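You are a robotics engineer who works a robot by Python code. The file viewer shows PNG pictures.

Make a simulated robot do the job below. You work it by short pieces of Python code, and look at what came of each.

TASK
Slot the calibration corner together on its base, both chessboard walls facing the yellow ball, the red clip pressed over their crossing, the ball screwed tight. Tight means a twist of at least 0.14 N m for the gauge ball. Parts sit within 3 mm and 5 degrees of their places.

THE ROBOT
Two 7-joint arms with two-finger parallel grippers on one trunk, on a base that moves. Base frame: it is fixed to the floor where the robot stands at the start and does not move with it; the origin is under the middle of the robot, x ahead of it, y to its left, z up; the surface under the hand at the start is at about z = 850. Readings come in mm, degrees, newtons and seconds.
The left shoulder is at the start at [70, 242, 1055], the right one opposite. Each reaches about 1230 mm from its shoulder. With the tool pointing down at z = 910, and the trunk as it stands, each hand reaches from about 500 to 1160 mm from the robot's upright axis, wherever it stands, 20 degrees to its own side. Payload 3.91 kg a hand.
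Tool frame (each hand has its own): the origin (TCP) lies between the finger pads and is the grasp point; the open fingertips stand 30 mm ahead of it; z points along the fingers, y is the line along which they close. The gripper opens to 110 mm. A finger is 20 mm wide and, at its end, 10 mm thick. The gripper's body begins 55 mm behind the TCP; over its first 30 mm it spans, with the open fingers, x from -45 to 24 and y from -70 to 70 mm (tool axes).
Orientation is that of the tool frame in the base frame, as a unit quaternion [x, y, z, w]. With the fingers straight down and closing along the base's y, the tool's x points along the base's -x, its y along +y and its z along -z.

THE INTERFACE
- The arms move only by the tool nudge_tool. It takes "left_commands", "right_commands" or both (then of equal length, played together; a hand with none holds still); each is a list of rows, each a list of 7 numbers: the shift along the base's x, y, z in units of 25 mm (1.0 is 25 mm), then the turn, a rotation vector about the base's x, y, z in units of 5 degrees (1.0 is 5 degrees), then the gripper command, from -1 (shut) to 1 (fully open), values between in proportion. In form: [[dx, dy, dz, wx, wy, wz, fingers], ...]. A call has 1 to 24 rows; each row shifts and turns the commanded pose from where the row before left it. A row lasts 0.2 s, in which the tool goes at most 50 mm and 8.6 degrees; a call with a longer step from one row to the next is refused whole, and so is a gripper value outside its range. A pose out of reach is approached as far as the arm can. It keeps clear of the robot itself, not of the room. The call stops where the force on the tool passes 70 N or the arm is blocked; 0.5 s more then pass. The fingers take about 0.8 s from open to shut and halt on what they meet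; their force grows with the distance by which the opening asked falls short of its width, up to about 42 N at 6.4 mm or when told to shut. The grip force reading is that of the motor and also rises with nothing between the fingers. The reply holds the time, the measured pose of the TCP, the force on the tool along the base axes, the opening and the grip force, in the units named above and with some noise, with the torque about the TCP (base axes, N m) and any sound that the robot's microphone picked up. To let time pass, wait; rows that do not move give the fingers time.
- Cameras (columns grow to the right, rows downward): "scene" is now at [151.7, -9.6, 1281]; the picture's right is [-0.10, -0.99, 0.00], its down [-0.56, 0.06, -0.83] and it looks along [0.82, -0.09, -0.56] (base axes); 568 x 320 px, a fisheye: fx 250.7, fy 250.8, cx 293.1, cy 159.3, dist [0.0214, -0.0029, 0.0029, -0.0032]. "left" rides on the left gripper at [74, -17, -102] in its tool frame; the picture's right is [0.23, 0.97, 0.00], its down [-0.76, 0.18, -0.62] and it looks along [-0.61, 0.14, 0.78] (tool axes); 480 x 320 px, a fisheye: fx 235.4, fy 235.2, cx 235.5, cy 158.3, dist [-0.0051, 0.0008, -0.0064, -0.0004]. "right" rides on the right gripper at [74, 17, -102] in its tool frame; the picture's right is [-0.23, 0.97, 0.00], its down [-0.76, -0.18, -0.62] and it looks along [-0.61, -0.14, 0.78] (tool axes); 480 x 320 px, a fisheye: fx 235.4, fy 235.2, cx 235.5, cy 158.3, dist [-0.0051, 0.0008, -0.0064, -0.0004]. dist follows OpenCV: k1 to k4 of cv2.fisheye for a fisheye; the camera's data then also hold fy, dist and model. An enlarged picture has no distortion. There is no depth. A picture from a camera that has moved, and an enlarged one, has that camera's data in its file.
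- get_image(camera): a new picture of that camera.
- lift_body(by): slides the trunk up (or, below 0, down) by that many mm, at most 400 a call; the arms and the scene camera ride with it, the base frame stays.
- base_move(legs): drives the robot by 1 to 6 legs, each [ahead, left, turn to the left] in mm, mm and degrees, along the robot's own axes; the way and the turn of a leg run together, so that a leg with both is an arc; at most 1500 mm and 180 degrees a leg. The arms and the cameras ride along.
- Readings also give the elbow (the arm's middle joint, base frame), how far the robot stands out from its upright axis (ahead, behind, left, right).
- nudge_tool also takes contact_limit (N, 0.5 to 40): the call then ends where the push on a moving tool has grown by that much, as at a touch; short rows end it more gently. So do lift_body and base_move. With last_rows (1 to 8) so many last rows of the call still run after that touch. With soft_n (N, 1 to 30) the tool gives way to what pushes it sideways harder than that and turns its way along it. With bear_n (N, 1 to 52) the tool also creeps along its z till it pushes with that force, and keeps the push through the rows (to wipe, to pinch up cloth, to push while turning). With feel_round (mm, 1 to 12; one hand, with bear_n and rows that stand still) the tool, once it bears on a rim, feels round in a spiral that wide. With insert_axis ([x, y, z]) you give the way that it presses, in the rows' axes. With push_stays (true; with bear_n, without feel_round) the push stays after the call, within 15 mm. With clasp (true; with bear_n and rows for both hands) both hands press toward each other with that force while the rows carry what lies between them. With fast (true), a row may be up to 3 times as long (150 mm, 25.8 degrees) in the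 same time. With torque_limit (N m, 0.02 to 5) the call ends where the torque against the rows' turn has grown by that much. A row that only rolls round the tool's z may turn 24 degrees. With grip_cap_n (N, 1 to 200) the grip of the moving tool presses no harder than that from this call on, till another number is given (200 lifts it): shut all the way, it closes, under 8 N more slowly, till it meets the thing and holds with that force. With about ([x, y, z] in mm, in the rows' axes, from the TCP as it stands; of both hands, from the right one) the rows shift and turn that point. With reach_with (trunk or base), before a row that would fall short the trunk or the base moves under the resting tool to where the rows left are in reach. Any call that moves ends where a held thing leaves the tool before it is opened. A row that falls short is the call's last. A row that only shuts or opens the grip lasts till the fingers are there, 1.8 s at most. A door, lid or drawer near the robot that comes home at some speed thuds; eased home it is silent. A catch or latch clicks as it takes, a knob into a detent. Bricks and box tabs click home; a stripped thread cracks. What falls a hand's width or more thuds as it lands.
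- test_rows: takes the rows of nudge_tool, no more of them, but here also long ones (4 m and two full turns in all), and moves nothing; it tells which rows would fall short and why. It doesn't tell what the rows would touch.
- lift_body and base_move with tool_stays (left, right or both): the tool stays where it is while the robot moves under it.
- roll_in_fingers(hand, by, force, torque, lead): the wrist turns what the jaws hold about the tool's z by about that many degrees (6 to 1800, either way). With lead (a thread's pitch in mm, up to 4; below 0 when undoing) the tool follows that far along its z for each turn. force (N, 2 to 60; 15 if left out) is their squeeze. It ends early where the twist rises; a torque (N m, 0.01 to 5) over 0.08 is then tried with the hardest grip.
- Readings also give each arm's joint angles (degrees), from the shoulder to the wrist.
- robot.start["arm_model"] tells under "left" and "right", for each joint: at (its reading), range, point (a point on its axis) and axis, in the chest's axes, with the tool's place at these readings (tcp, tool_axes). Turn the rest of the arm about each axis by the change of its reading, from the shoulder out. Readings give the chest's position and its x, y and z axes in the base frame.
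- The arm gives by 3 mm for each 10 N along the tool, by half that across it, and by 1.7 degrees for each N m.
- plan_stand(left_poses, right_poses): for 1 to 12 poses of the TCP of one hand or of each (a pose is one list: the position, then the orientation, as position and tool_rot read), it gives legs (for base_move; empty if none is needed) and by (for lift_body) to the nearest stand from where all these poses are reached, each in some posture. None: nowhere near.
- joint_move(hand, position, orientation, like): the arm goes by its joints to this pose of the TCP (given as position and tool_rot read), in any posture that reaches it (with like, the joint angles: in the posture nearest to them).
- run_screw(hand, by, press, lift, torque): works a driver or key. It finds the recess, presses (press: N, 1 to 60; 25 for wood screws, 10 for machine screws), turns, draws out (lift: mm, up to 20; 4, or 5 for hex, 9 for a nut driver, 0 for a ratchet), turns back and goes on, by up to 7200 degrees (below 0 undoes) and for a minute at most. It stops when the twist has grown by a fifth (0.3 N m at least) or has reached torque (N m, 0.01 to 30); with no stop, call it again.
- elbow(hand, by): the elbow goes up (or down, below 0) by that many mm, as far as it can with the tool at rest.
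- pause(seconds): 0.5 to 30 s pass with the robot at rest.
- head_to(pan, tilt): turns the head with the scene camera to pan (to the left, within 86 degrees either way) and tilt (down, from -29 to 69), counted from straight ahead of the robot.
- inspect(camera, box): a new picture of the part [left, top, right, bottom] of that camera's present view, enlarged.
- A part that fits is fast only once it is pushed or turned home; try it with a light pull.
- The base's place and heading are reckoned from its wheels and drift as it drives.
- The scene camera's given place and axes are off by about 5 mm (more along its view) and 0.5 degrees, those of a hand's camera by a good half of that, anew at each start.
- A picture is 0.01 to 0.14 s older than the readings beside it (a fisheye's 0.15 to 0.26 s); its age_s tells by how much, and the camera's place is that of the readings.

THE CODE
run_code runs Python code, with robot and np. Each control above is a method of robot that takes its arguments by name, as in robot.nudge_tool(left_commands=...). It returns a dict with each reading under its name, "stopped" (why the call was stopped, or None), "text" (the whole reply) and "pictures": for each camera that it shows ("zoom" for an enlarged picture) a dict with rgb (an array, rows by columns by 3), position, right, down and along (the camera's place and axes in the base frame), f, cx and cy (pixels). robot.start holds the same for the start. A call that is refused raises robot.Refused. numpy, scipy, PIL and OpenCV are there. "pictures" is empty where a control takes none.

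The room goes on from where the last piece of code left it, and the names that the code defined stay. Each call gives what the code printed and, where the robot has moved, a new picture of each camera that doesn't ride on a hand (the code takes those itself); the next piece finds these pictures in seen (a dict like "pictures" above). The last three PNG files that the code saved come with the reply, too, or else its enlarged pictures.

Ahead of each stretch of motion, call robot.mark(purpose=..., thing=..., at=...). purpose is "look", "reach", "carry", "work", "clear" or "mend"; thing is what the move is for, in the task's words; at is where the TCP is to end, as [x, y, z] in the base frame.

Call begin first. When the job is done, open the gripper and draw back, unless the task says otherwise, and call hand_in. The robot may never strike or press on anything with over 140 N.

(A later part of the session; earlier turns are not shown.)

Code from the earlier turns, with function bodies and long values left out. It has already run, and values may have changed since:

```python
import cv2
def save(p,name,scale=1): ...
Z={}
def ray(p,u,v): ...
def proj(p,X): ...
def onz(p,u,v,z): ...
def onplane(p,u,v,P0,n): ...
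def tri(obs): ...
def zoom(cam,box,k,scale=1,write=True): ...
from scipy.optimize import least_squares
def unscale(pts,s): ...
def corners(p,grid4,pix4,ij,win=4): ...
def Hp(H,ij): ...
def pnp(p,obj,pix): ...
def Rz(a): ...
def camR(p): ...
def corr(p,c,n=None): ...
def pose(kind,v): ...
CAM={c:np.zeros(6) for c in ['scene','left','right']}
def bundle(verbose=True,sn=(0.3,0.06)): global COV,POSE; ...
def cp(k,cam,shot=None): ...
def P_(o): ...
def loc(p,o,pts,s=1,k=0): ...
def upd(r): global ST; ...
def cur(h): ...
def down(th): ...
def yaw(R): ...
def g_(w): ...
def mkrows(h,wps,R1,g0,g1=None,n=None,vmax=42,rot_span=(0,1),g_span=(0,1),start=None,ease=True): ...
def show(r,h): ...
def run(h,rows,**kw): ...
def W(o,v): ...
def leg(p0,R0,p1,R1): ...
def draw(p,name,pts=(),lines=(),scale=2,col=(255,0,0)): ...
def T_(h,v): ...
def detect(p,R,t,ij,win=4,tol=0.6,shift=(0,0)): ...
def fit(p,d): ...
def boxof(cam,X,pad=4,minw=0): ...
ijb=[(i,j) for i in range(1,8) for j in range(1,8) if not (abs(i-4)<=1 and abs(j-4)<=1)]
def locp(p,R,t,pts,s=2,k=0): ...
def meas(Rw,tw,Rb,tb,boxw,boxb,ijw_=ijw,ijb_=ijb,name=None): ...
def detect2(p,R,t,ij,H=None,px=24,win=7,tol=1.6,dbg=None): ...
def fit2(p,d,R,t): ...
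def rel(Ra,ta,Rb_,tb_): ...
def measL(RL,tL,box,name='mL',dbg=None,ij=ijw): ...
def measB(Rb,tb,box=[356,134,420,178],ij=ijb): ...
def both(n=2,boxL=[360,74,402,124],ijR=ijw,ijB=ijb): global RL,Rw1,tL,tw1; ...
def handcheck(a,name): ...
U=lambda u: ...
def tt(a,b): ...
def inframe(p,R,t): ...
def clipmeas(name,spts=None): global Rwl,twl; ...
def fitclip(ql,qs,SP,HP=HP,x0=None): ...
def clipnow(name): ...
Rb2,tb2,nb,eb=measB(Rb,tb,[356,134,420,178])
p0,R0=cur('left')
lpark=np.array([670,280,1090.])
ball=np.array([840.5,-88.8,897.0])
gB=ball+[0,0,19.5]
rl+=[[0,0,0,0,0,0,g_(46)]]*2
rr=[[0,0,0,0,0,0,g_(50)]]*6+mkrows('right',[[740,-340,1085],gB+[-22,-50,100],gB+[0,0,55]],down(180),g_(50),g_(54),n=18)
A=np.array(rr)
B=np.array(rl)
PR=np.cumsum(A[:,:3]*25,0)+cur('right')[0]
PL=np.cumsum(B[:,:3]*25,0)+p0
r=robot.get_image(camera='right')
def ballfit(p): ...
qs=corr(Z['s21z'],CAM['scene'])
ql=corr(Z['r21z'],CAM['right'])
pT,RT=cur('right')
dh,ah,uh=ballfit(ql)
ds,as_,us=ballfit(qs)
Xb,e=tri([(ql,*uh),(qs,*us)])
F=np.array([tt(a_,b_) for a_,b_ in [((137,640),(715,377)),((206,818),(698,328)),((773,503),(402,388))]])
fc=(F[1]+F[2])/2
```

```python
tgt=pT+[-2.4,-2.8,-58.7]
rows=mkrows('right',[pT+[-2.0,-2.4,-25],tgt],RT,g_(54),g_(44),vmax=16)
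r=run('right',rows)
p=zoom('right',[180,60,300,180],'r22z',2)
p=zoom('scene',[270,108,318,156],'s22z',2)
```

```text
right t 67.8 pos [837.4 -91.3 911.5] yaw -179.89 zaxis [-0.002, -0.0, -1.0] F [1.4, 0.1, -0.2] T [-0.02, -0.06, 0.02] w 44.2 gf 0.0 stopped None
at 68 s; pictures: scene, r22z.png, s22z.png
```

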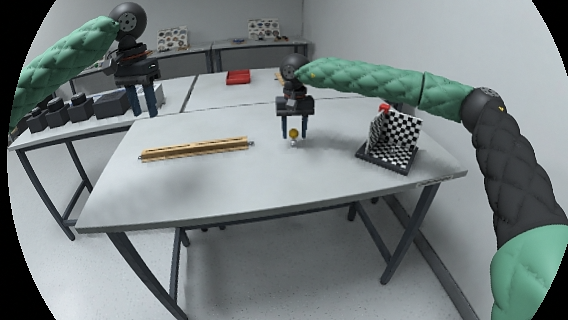

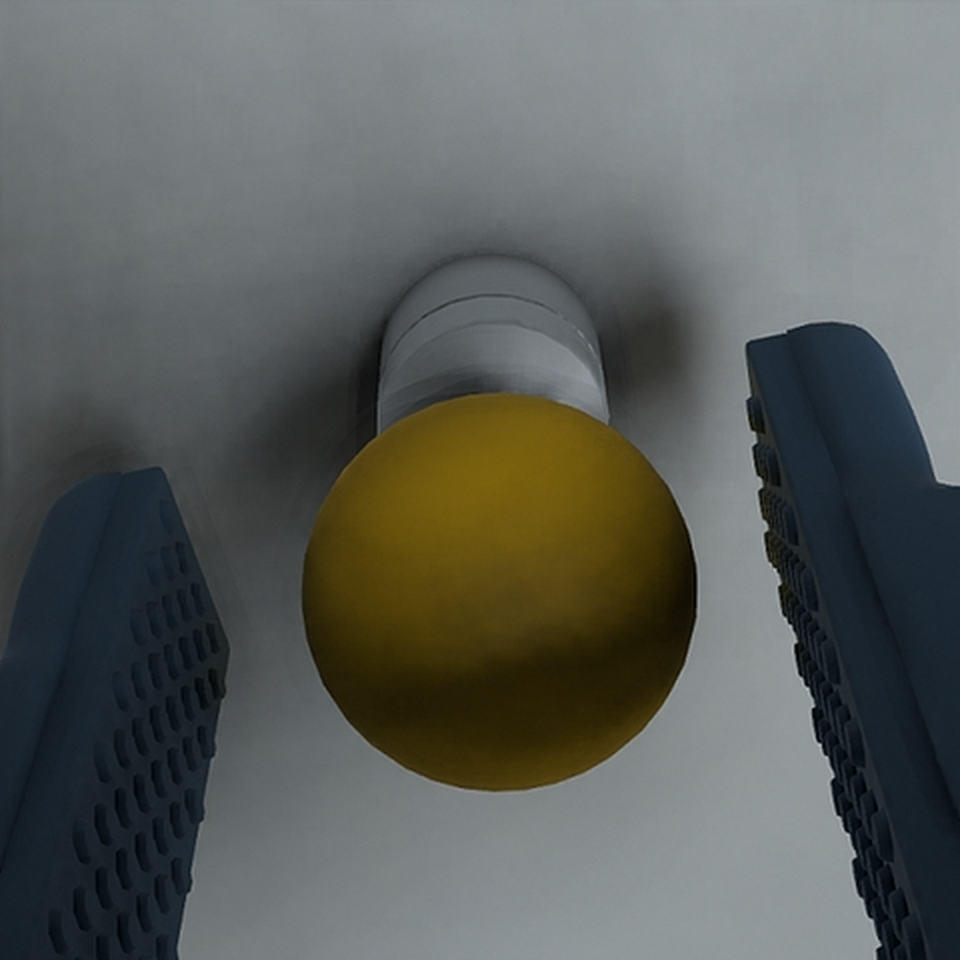

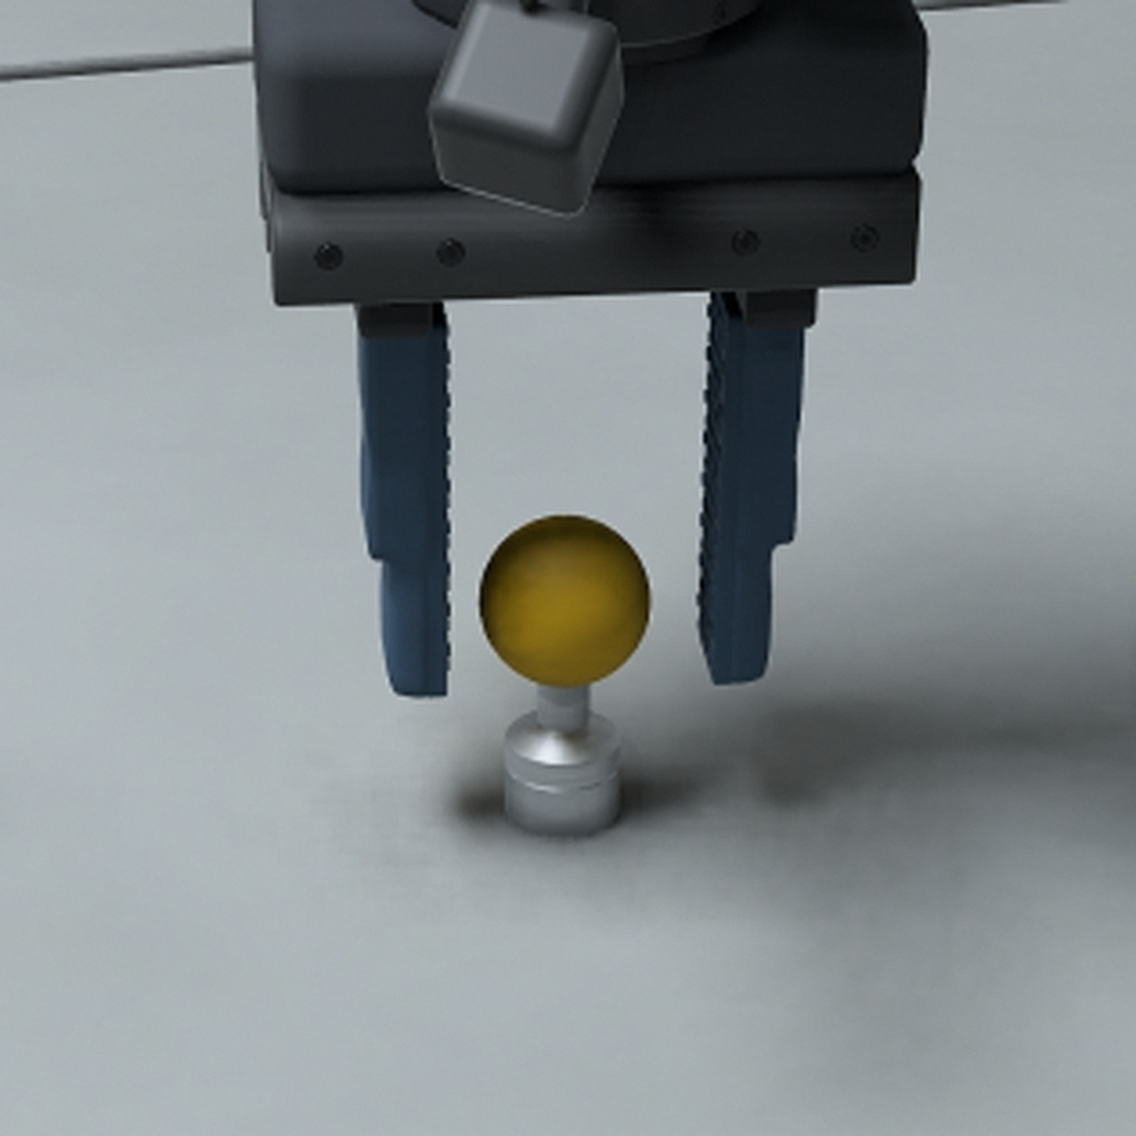

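```python
qs=corr(Z['s22z'],CAM['scene']); ql=corr(Z['r22z'],CAM['right']); pT,RT=cur('right')
dh,ah,uh=ballfit(ql); ds,as_,us=ballfit(qs); print(uh*2,us*2)
Xb,e=tri([(ql,*uh),(qs,*us)]); print('ball',Xb,e,'radius',np.linalg.norm(Xb-ql['position'])*np.sin(ah),np.linalg.norm(Xb-qs['position'])*np.sin(as_),'tool',RT.inv().apply(Xb-pT))
F=np.array([tt(a_,b_) for a_,b_ in [((160,467),(715,684)),((229,652),(698,627)),((747,342),(446,694))]])
fc=(F[1]+F[2])/2; print('ball - finger centre',Xb-fc)
print('cam in tool',RT.inv().apply(Z['r22z']['position']-pT))
```

```text
[497.86 593.74] [564.02 600.75]
ball [838.66 -88.35 897.74] [0.32 0.32] radius 15.812408865703185 15.555876322575303 tool [-1.3   2.95 13.75]
[ 827.73 -115.33  885.06] [0.23 0.23] tool [  9.66 -24.01  26.46]
[ 845.85 -114.59  887.16] [0.26 0.26] tool [ -8.45 -23.31  24.33]
[827.36 -65.29 885.5 ] [0.35 0.35] tool [ 9.93 26.03 26.02]
ball - finger centre [ 2.06  1.59 11.42]
cam in tool [  72.67   17.75 -103.75]
at 68 s; pictures: none, as the robot has not moved
```

```python
d=np.array([1.7,1.8,1.3])
rows=[list(np.r_[d*0.6/25,0,0,0,g_(41)]),list(np.r_[d*0.4/25,0,0,0,g_(38)]),[0,0,0,0,0,0,g_(36)],[0,0,0,0,0,0,-1]]
r=run('right',rows)
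p=zoom('right',[180,60,300,180],'r23z',2)
p=zoom('scene',[270,108,318,156],'s23z',2)
```

```text
right t 69.1 pos [839.4 -86.8 913.2] yaw -179.77 zaxis [0.0, -0.002, -1.0] F [0.7, -0.5, -0.5] T [0.01, 0.0, -0.05] w 29.6 gf 41.6 stopped None
    left_mean force: [0.18, 0.2, 0.19]
    right_mean force: [-0.06, -0.49, 0.0]
at 69 s; pictures: scene, r23z.png, s23z.png
```

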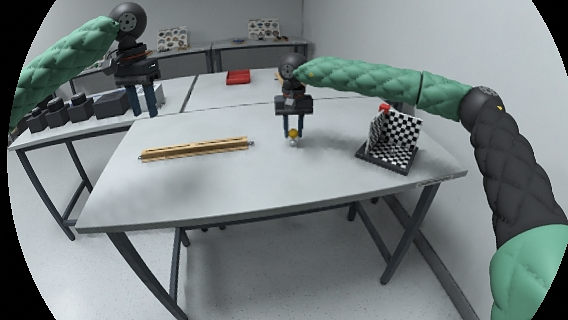

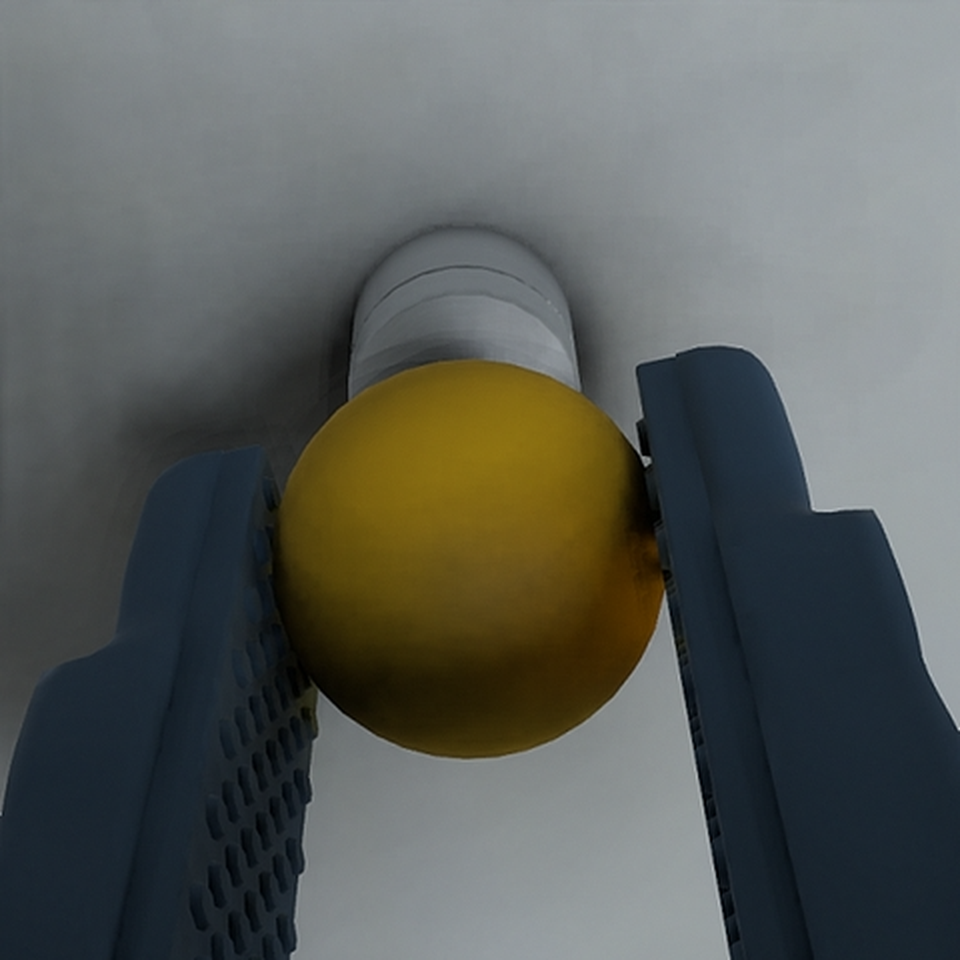

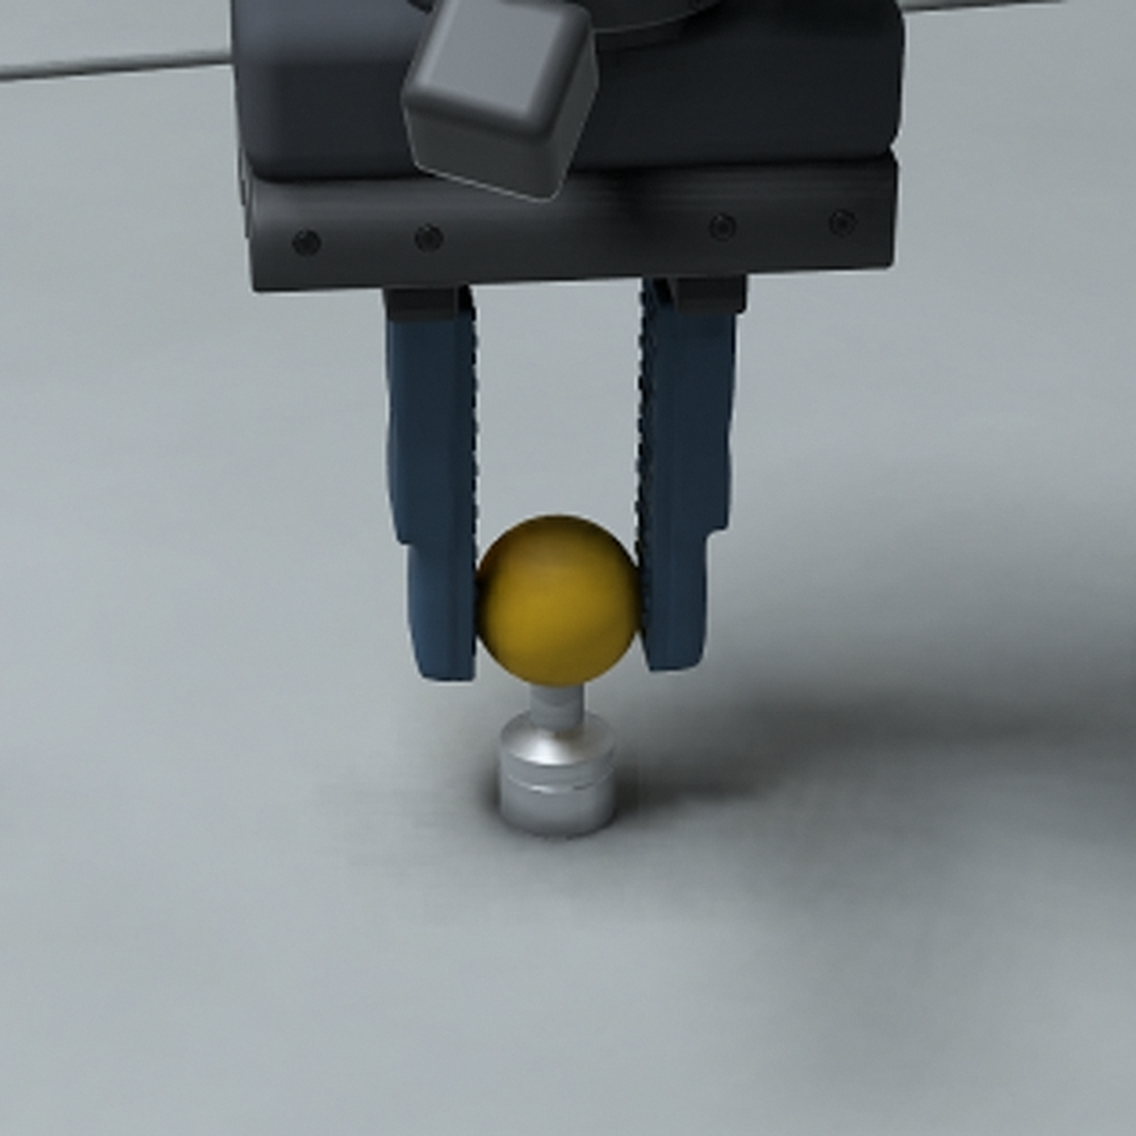

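```python
p0,R0=cur('right')
stud=tb2+Rb2@np.array([60,59.8,-12.3]); print(stud)
hov=np.array([stud[0],stud[1],958.])
robot.mark(purpose='carry',thing='yellow gauge ball',at=[hov[0],hov[1],944])
rows=mkrows('right',[p0+[-2,-6,50],[815,-170,1045],[782,-280,1078],[752,-368,1066],hov+[0.5,2,60],hov],down(180),-1,n=20)
A=np.array(rows); print(np.linalg.norm(A[:,:3],axis=1).max()*25)
PP=np.cumsum(A[:,:3]*25,0)+p0
print(np.c_[(PP-tb2)@Rb2[:,:2],PP[:,2]-61])
print(robot.test_rows(right_commands=rows)['text'])
```

```text
[ 742.38 -388.38  884.54]
30.498857804477954
[[-230.    187.06  858.11]
 [-229.17  186.72  870.91]
 [-226.53  185.6   890.47]
 [-219.64  182.51  915.97]
 [-203.7   174.97  940.73]
 [-183.48  165.32  961.4 ]
 [-160.74  154.52  978.58]
 [-136.01  142.88  992.08]
 [-110.36  130.82 1003.35]
 [ -83.84  118.48 1011.95]
 [ -56.44  106.02 1016.65]
 [ -28.55   93.7  1016.44]
 [  -0.67   81.59 1013.92]
 [  27.13   70.15 1008.86]
 [  48.89   63.17  991.16]
 [  57.65   60.95  962.14]
 [  59.25   60.21  935.5 ]
 [  59.83   59.9   915.74]
 [  59.99   59.81  902.91]
 [  60.01   59.8   897.  ]]
every row is in reach
at 69 s; pictures: scene
```

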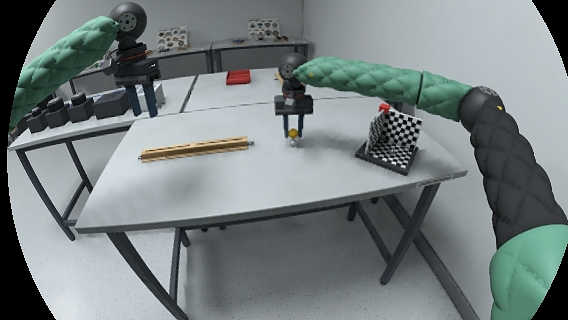

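```python
r=run('right',rows); print(r['right_joint angles'],r.get("right joints allow a turn about the tool's z of"))
p=zoom('right',[150,20,330,200],'r24w',2)
p=zoom('right',[180,60,300,180],'r24z',2)
p=zoom('scene',[368,120,416,168],'s24z',2)
```

```text
right t 74.0 pos [ 742.2 -388.6  959.7] yaw 179.54 zaxis [-0.002, -0.002, -1.0] F [-1.1, 0.1, -0.6] T [0.01, -0.01, 0.01] w 29.3 gf 41.8 stopped None
[100.8, 62.5, -92.3, 105.9, -83.5, 95.3, -136.1] [310.0, -30.0]
at 74 s; pictures: scene, r24w.png, r24z.png, s24z.png
```

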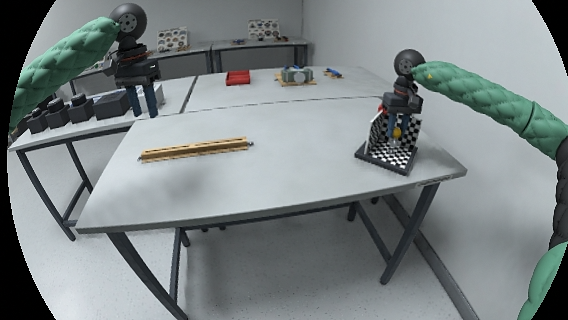

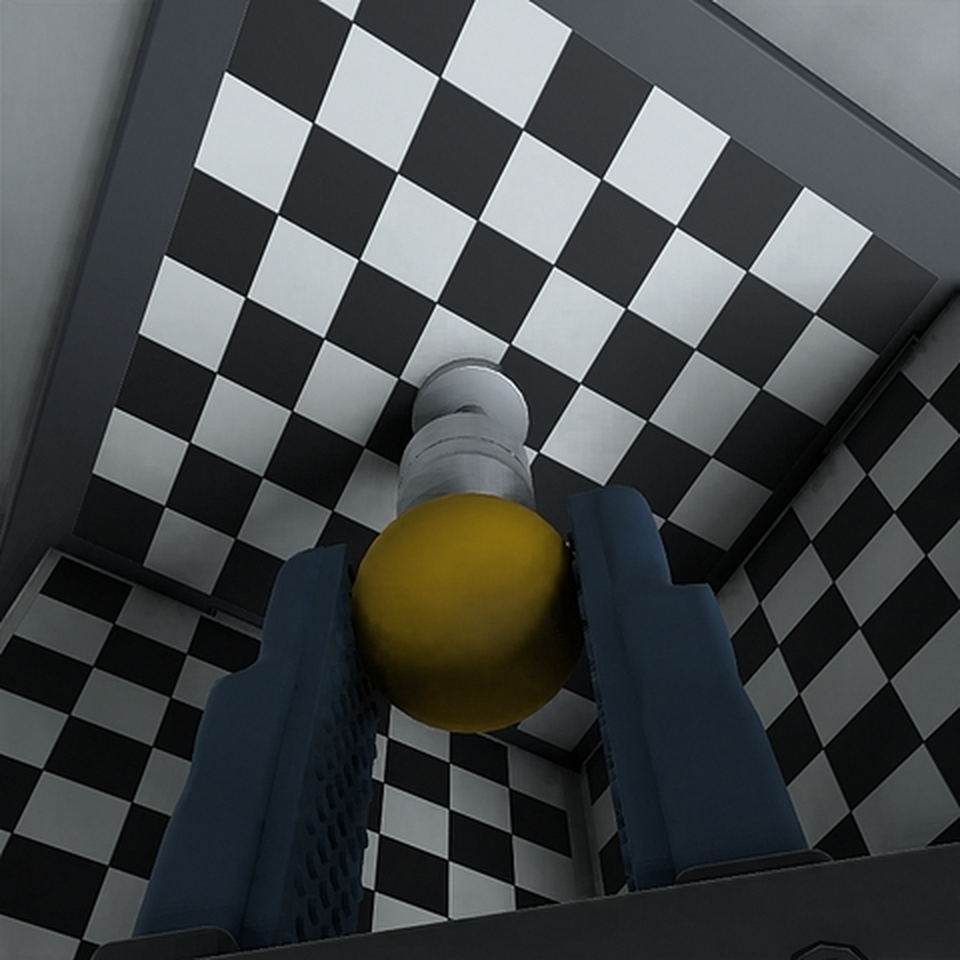

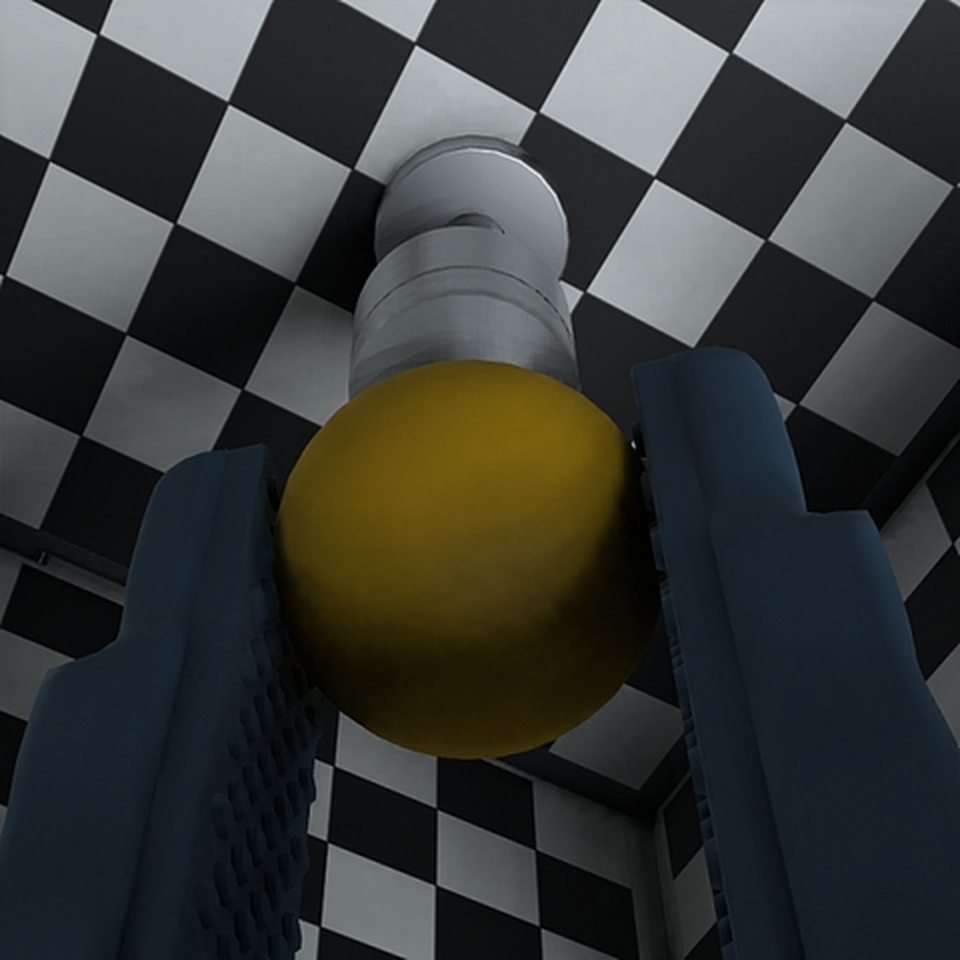

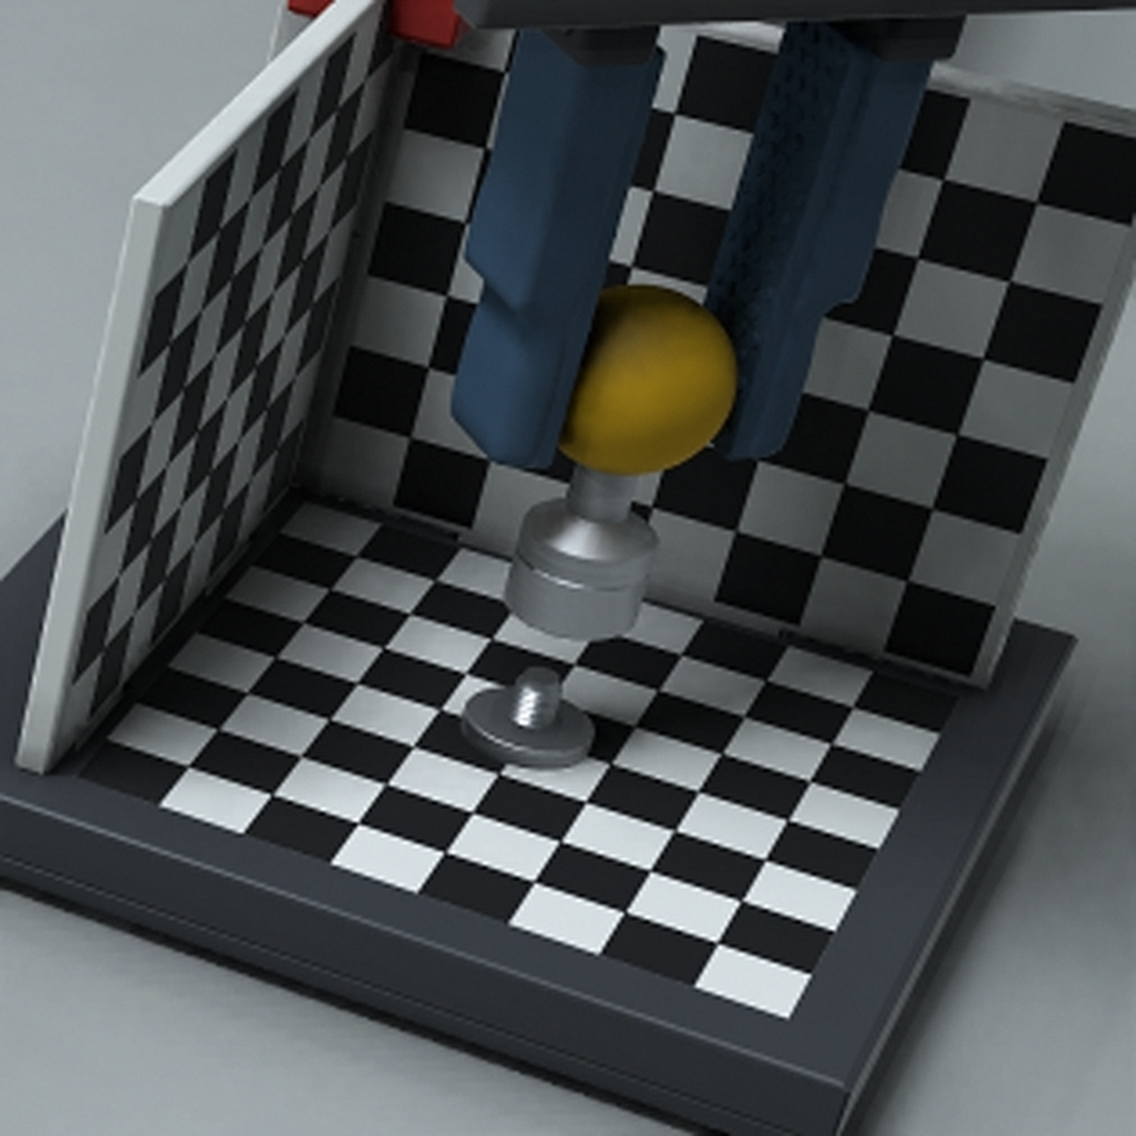

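```python
def robust(p,R,t,ij,tries=[(0,0,0),(0,0,-2),(0,0,2),(2,0,0),(-2,0,0),(0,2,0),(0,-2,0)]):
    best=None
    for dz in tries:
        try:
            d=detect2(p,R,t+dz,ij); R2,t2,e=fit2(p,d,R,t+dz)
            if np.linalg.norm(t2-t)<9 and e<0.4 and (best is None or len(d[0])>best[0]): best=(len(d[0]),R2,t2,e)
        except Exception as ex: pass
    return best
def circ(c,r): a=np.linspace(0,2*np.pi,40); return np.c_[c[0]+r*np.cos(a),c[1]+r*np.sin(a),np.full(40,c[2])]
def ballnow(name,fresh=True,draw_=True):
    if fresh:
        zoom('right',[150,20,330,200],name+'w',2,write=False); zoom('right',[180,60,300,180],name+'z',2,write=False); zoom('scene',[368,120,416,168],name+'s',2,write=False)
    pw=corr(Z[name+'w'],CAM['right']); pz=corr(Z[name+'z'],CAM['right']); ps=corr(Z[name+'s'],CAM['scene'])
    n,Rh,th,e=robust(pw,Rb2,tb2,ijb); n2,Rs,ts,e2=robust(ps,Rb2,tb2,ijb)
    print('hand',n,round(e,2),th,'scene',n2,round(e2,2),ts,'yaw %.2f'%np.degrees(np.arctan2(Rs[1,0],Rs[0,0])))
    ql=inframe(pz,Rh,th); qs=inframe(ps,Rs,ts)
    dh,ah,uh=ballfit(ql); ds,as_,us=ballfit(qs)
    Xb,e=tri([(ql,*uh),(qs,*us)]); print('ball',Xb,e,'r',np.linalg.norm(Xb-ql['position'])*np.sin(ah),np.linalg.norm(Xb-qs['position'])*np.sin(as_),'hand only',ql['position']+dh*15.9/np.sin(ah))
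    if draw_:
        Ls=[circ(Xb+[0,0,45.2],11),circ(Xb+[0,0,35.2],11),circ(np.array([60,60,-3.3]),11),circ(np.array([60,60,-12.3]),3.3)]
        draw(ql,name+'z.png',lines=Ls,pts=[Xb]); draw(qs,name+'s.png',lines=Ls,pts=[Xb])
    return Xb,ql,qs
Z['r24s']=Z['s24z']
Xb,ql,qs=ballnow('r24',False)
```

```text
hand 24 0.24 [ 825.25 -380.67  871.47] scene 31 0.13 [ 827.55 -383.43  871.65] yaw -131.52
ball [ 61.04  59.97 -71.57] [0.07 0.07] r 15.867690429913651 15.77736288569025 hand only [ 60.9   59.84 -71.35]
at 74 s; pictures: r24z.png, r24s.png
```

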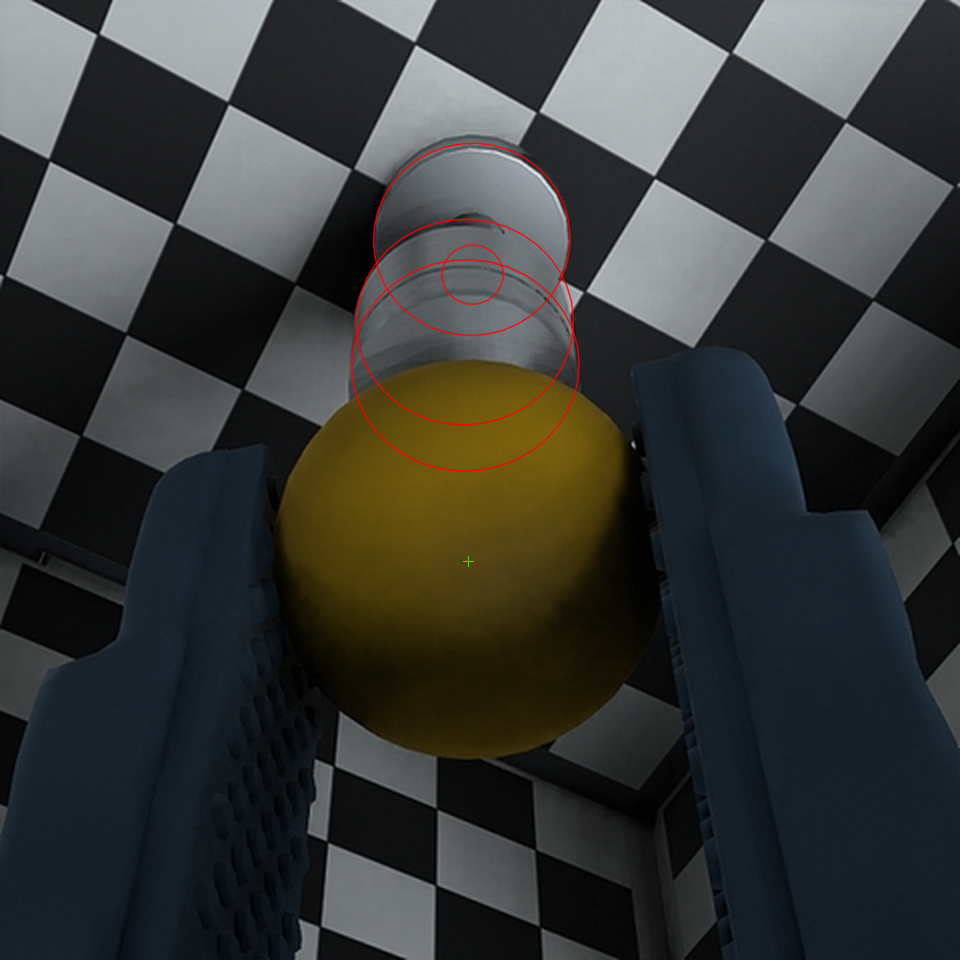

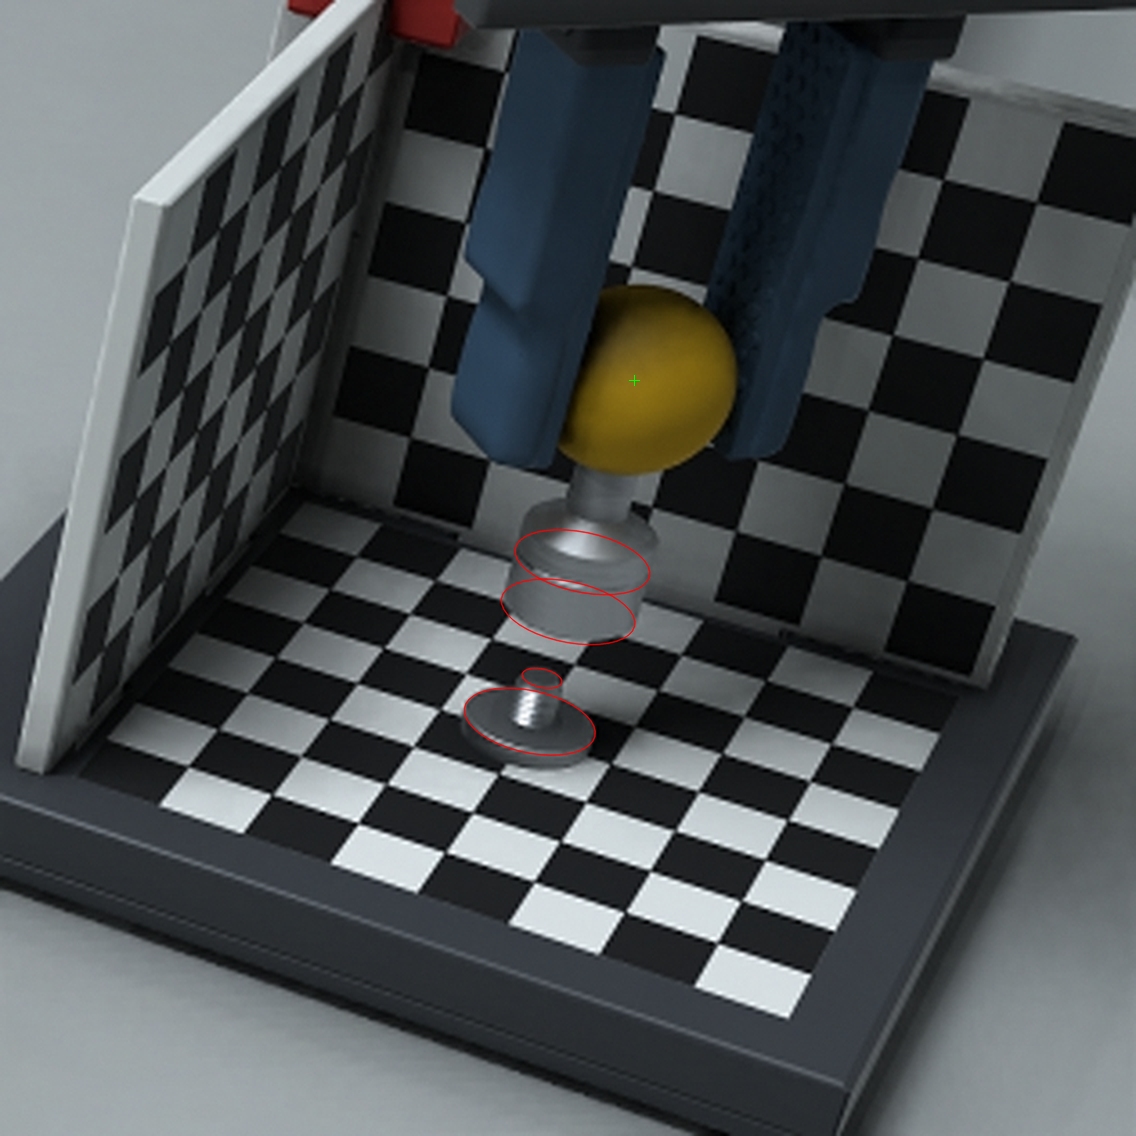

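```python
d=Rb2@np.array([-1.0,-0.3,12.0])
rows=[list(np.r_[d*f/25,0,0,0,-1]) for f in (0.35,0.4,0.25)]
r=run('right',rows)
Xb,ql,qs=ballnow('r25')
```

```text
right t 75.1 pos [ 743.1 -389.3  946.5] yaw 179.54 zaxis [-0.002, -0.002, -1.0] F [0.1, -0.4, 0.0] T [0.0, 0.02, 0.0] w 29.3 gf 42.2 stopped None
hand 22 0.22 [ 826.34 -383.8   872.31] scene 27 0.11 [ 827.3  -383.5   871.76] yaw -131.51
ball [ 59.7   60.42 -59.34] [0.05 0.05] r 15.83834069831605 15.784796458775421 hand only [ 59.61  60.17 -58.86]
at 75 s; pictures: scene, r25z.png, r25s.png
```

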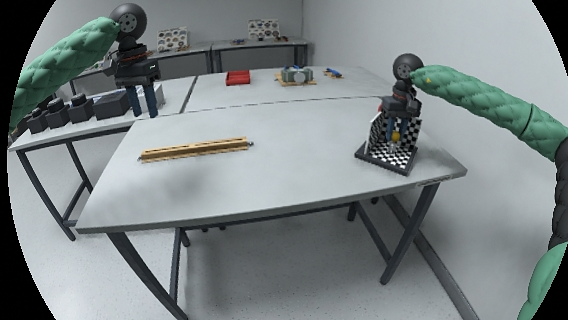

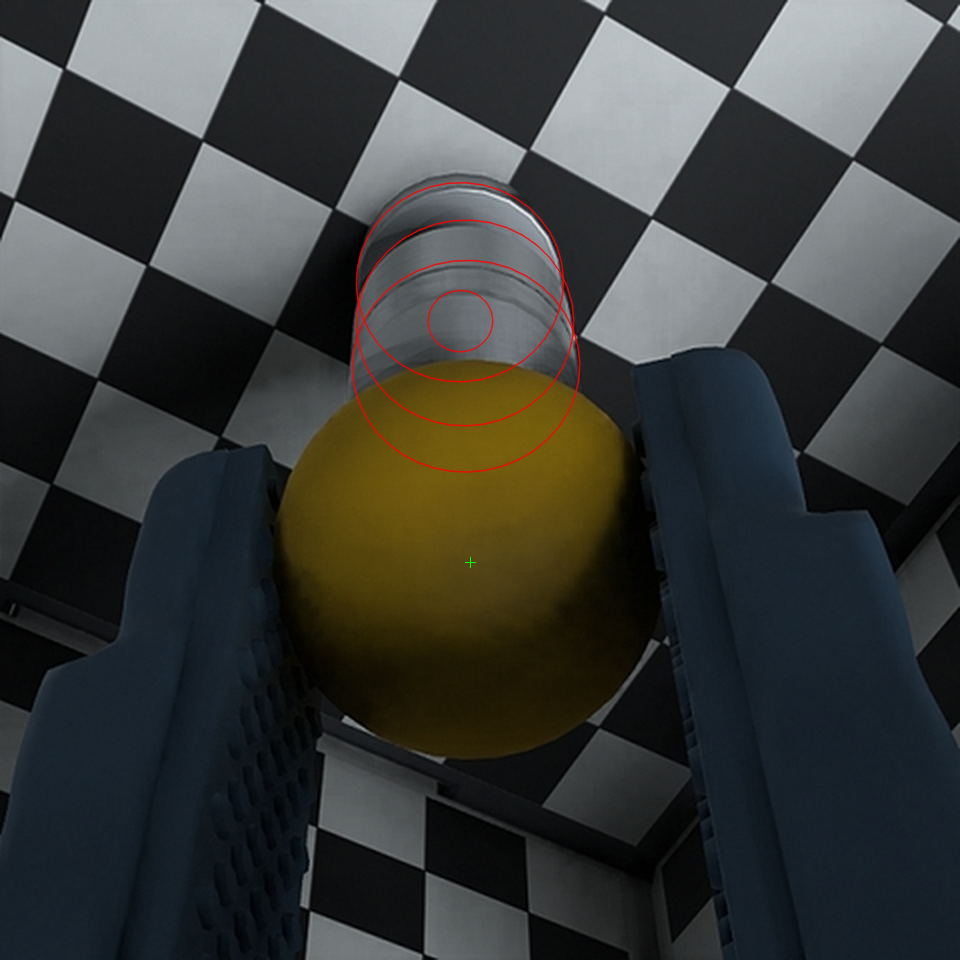

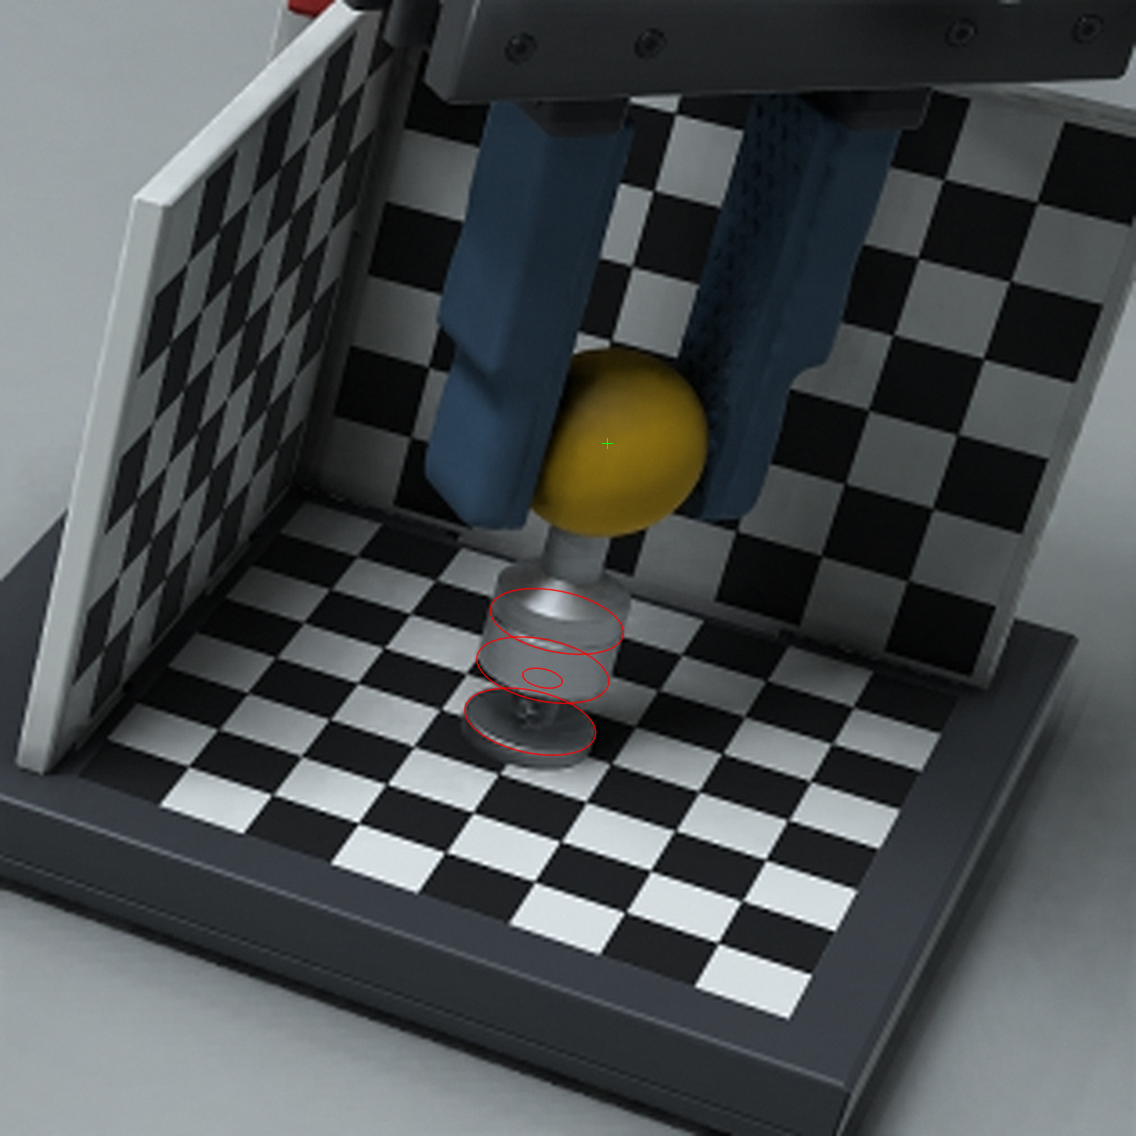

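```python
robot.mark(purpose='work',thing='yellow gauge ball set on the stud and screwed tight',at=[743,-389,936])
d=Rb2@np.array([0.3,-0.5,1.5])
rows=[list(np.r_[d/25,0,0,0,-1])]+[[0,0,-1.2/25,0,0,0,-1]]*10
r=run('right',rows,contact_limit=4)
Xb,ql,qs=ballnow('r26')
```

```text
right t 76.7 pos [ 743.3 -390.6  941.3] yaw 179.54 zaxis [-0.002, -0.002, -1.0] F [-0.7, -2.2, -0.6] T [0.02, 0.03, 0.01] w 29.3 gf 41.8 stopped stopped in row 6 (right hand): the force on the tool changed by as much as was asked; the commanded pose now lies on the row's line, as far along as the tool got
hand 21 0.24 [ 826.32 -383.39  872.41] scene 26 0.13 [ 827.46 -383.6   871.69] yaw -131.54
ball [ 60.16  60.41 -54.24] [0.11 0.11] r 15.82159344762189 15.748263378448367 hand only [ 59.87  60.1  -53.67]
at 77 s; pictures: scene, r26z.png, r26s.png
```

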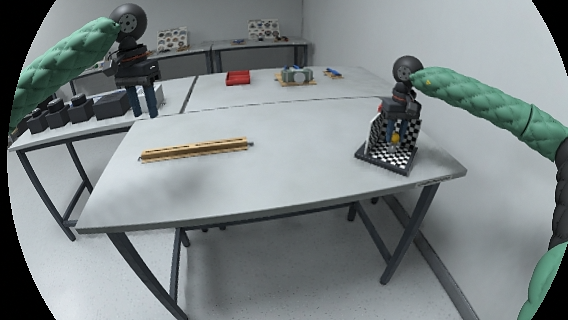

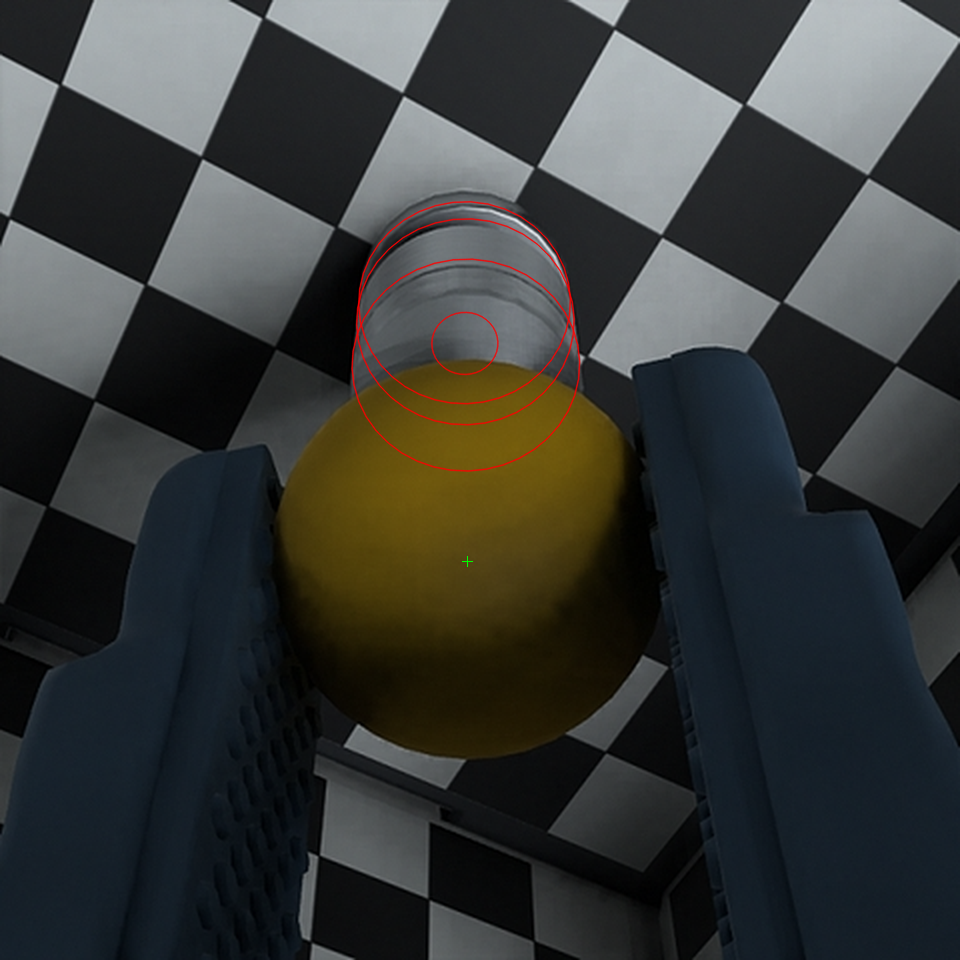

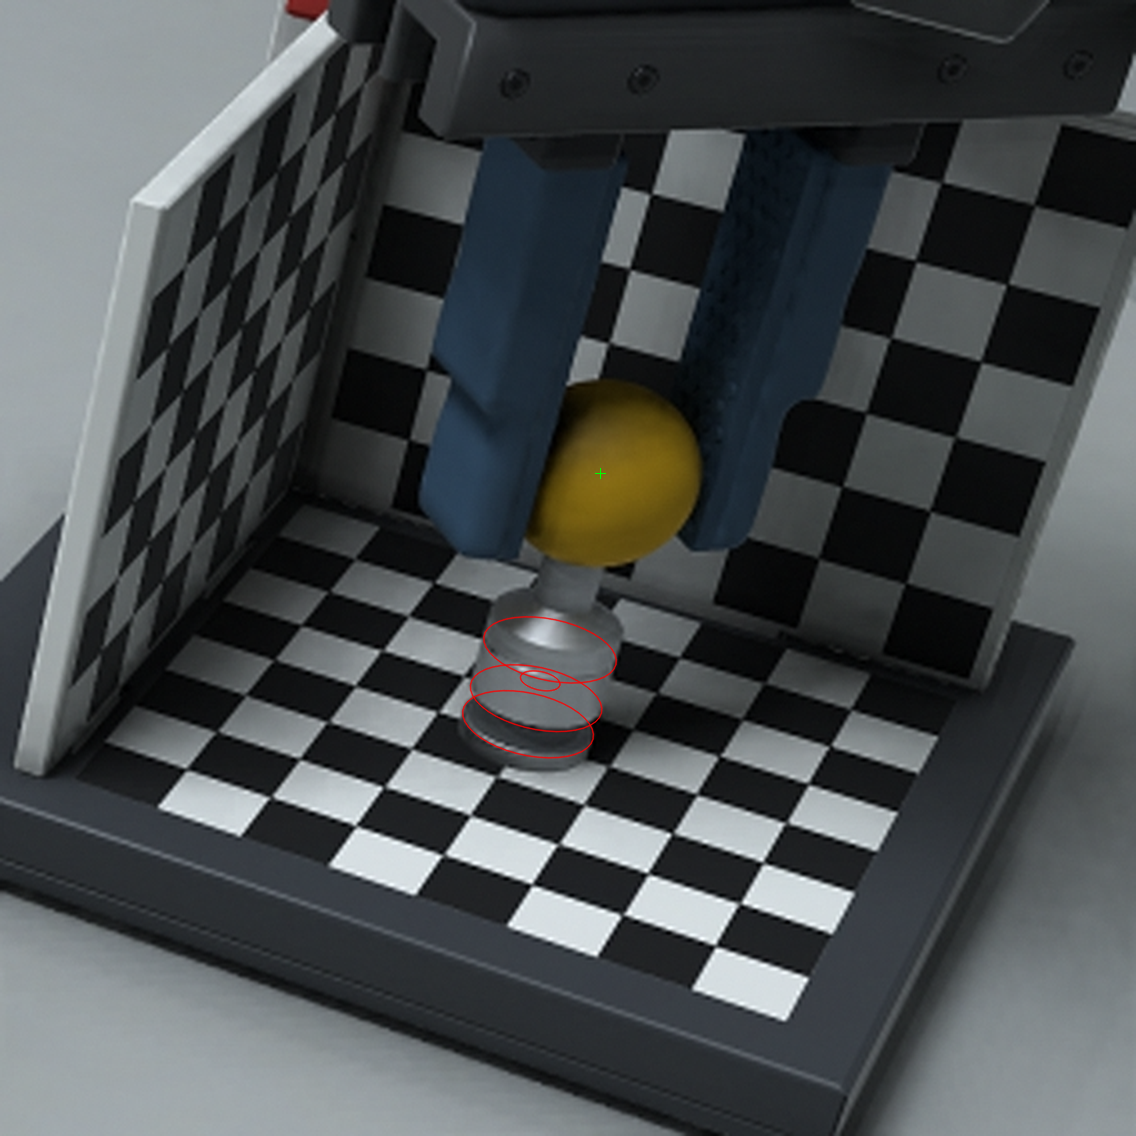

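```python
qs_=corr(Z['s23z'],CAM['scene']); ql_=corr(Z['r23z'],CAM['right'])
dh,ah,uh=ballfit(ql_); ds,as_,us=ballfit(qs_); X0,e=tri([(ql_,*uh),(qs_,*us)])
F=np.array([tri([(ql_,*U(a_)),(qs_,*U(b_))])[0] for a_,b_ in [((262,447),(650,670)),((637,366),(473,679))]])
print(X0,F,X0-F.mean(0))
F=np.array([tri([(ql,*U(a_)),(qs,*U(b_))])[0] for a_,b_ in [((265,445),(692,550)),((633,368),(514,557))]])
print(Xb,F,Rb2@(Xb-F.mean(0)))
r=upd(robot.pause(seconds=0.5)); show(r,'right')
```

```text
[837.27 -86.57 898.59] [[ 828.99 -102.81  887.84]
 [ 828.96  -70.48  887.53]] [ 8.29  0.08 10.91]
[ 60.16  60.41 -54.24] [[ 77.24  56.31 -43.05]
 [ 53.44  76.88 -43.04]] [ 8.07 -0.22 11.19]
right t 77.2 pos [ 743.3 -390.6  941.3] yaw 179.54 zaxis [-0.002, -0.002, -1.0] F [-1.0, -3.0, -0.7] T [0.0, 0.01, 0.01] w 29.3 gf 42.0 stopped None
    left_mean force: [0.2, -0.35, -0.25]
    right_mean force: [-0.95, -2.96, -0.2]
at 77 s; pictures: scene
```

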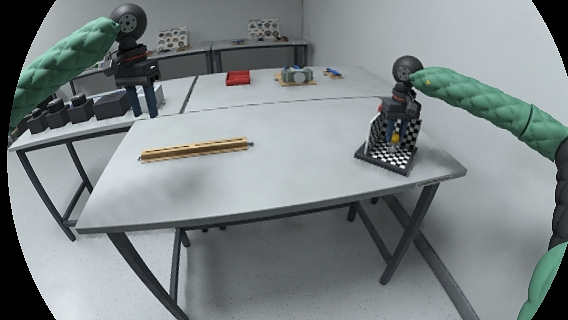

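```python
rows=[[-0.15/25,-0.5/25,0,0,0,-6/5,-1]]+[[0,0,0,0,0,-a_/5,-1] for a_ in [12]+[18]*14+[12,6]]
print(sum(x[5] for x in rows)*5)
try:
    r=run('right',rows,about=[-1.5,0,-19],bear_n=4,torque_limit=0.12)
    print(r['text'])
except robot.Refused as ex: print('refused',ex)
```

```text
-288.0
right t 81.5 pos [ 742.3 -389.7  940.5] yaw -108.39 zaxis [-0.0028, 0.0005, -1.0] F [0.0, -3.0, 3.4] T [-0.05, -0.03, 0.03] w 29.3 gf 42.0 stopped None
time: 81.5
left_position: [669.3, 278.7, 1091.4]
left_tool_rot: [0.174, 0.985, 0.0, 0.002]
left_force: [-0.3, 0.3, -1.1]
left_torque: [-0.01, -0.04, -0.01]
left_grip_width: 45.5
left_finger_force: 0.1
left_joint angles: [106.4, 56.8, -83.4, 113.4, 106.2, -104.2, 39.1]
left_elbow: [382.4, 675.7, 1149.8]
right_position: [742.3, -389.7, 940.5]
right_tool_rot: [-0.585, 0.811, 0.001, -0.001]
right_force: [0.0, -3.0, 3.4]
right_torque: [-0.05, -0.03, 0.03]
right_grip_width: 29.3
right_finger_force: 42.0
right_joint angles: [95.6, 62.6, -87.9, 106.1, -85.8, 95.8, 152.1]
right_elbow: [347.5, -705.5, 1082.5]
right joints allow a turn about the tool's z of: [20.0, -320.0]
trunk travel left (down, up): [-497.0, 443.0]
robot x, y, heading: [-1.1, -1.1, 0.1]
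stands out: [804.0, 270.0, 760.0, 791.0]
chest position: [8.5, -0.8, 1052.8]
chest axes: [[1.0, 0.0, -0.0083], [0.0001, 1.0, 0.0006], [0.0083, -0.0006, 1.0]]
head pan, tilt: [-6.0, 33.5]
at 81 s; pictures: scene
```

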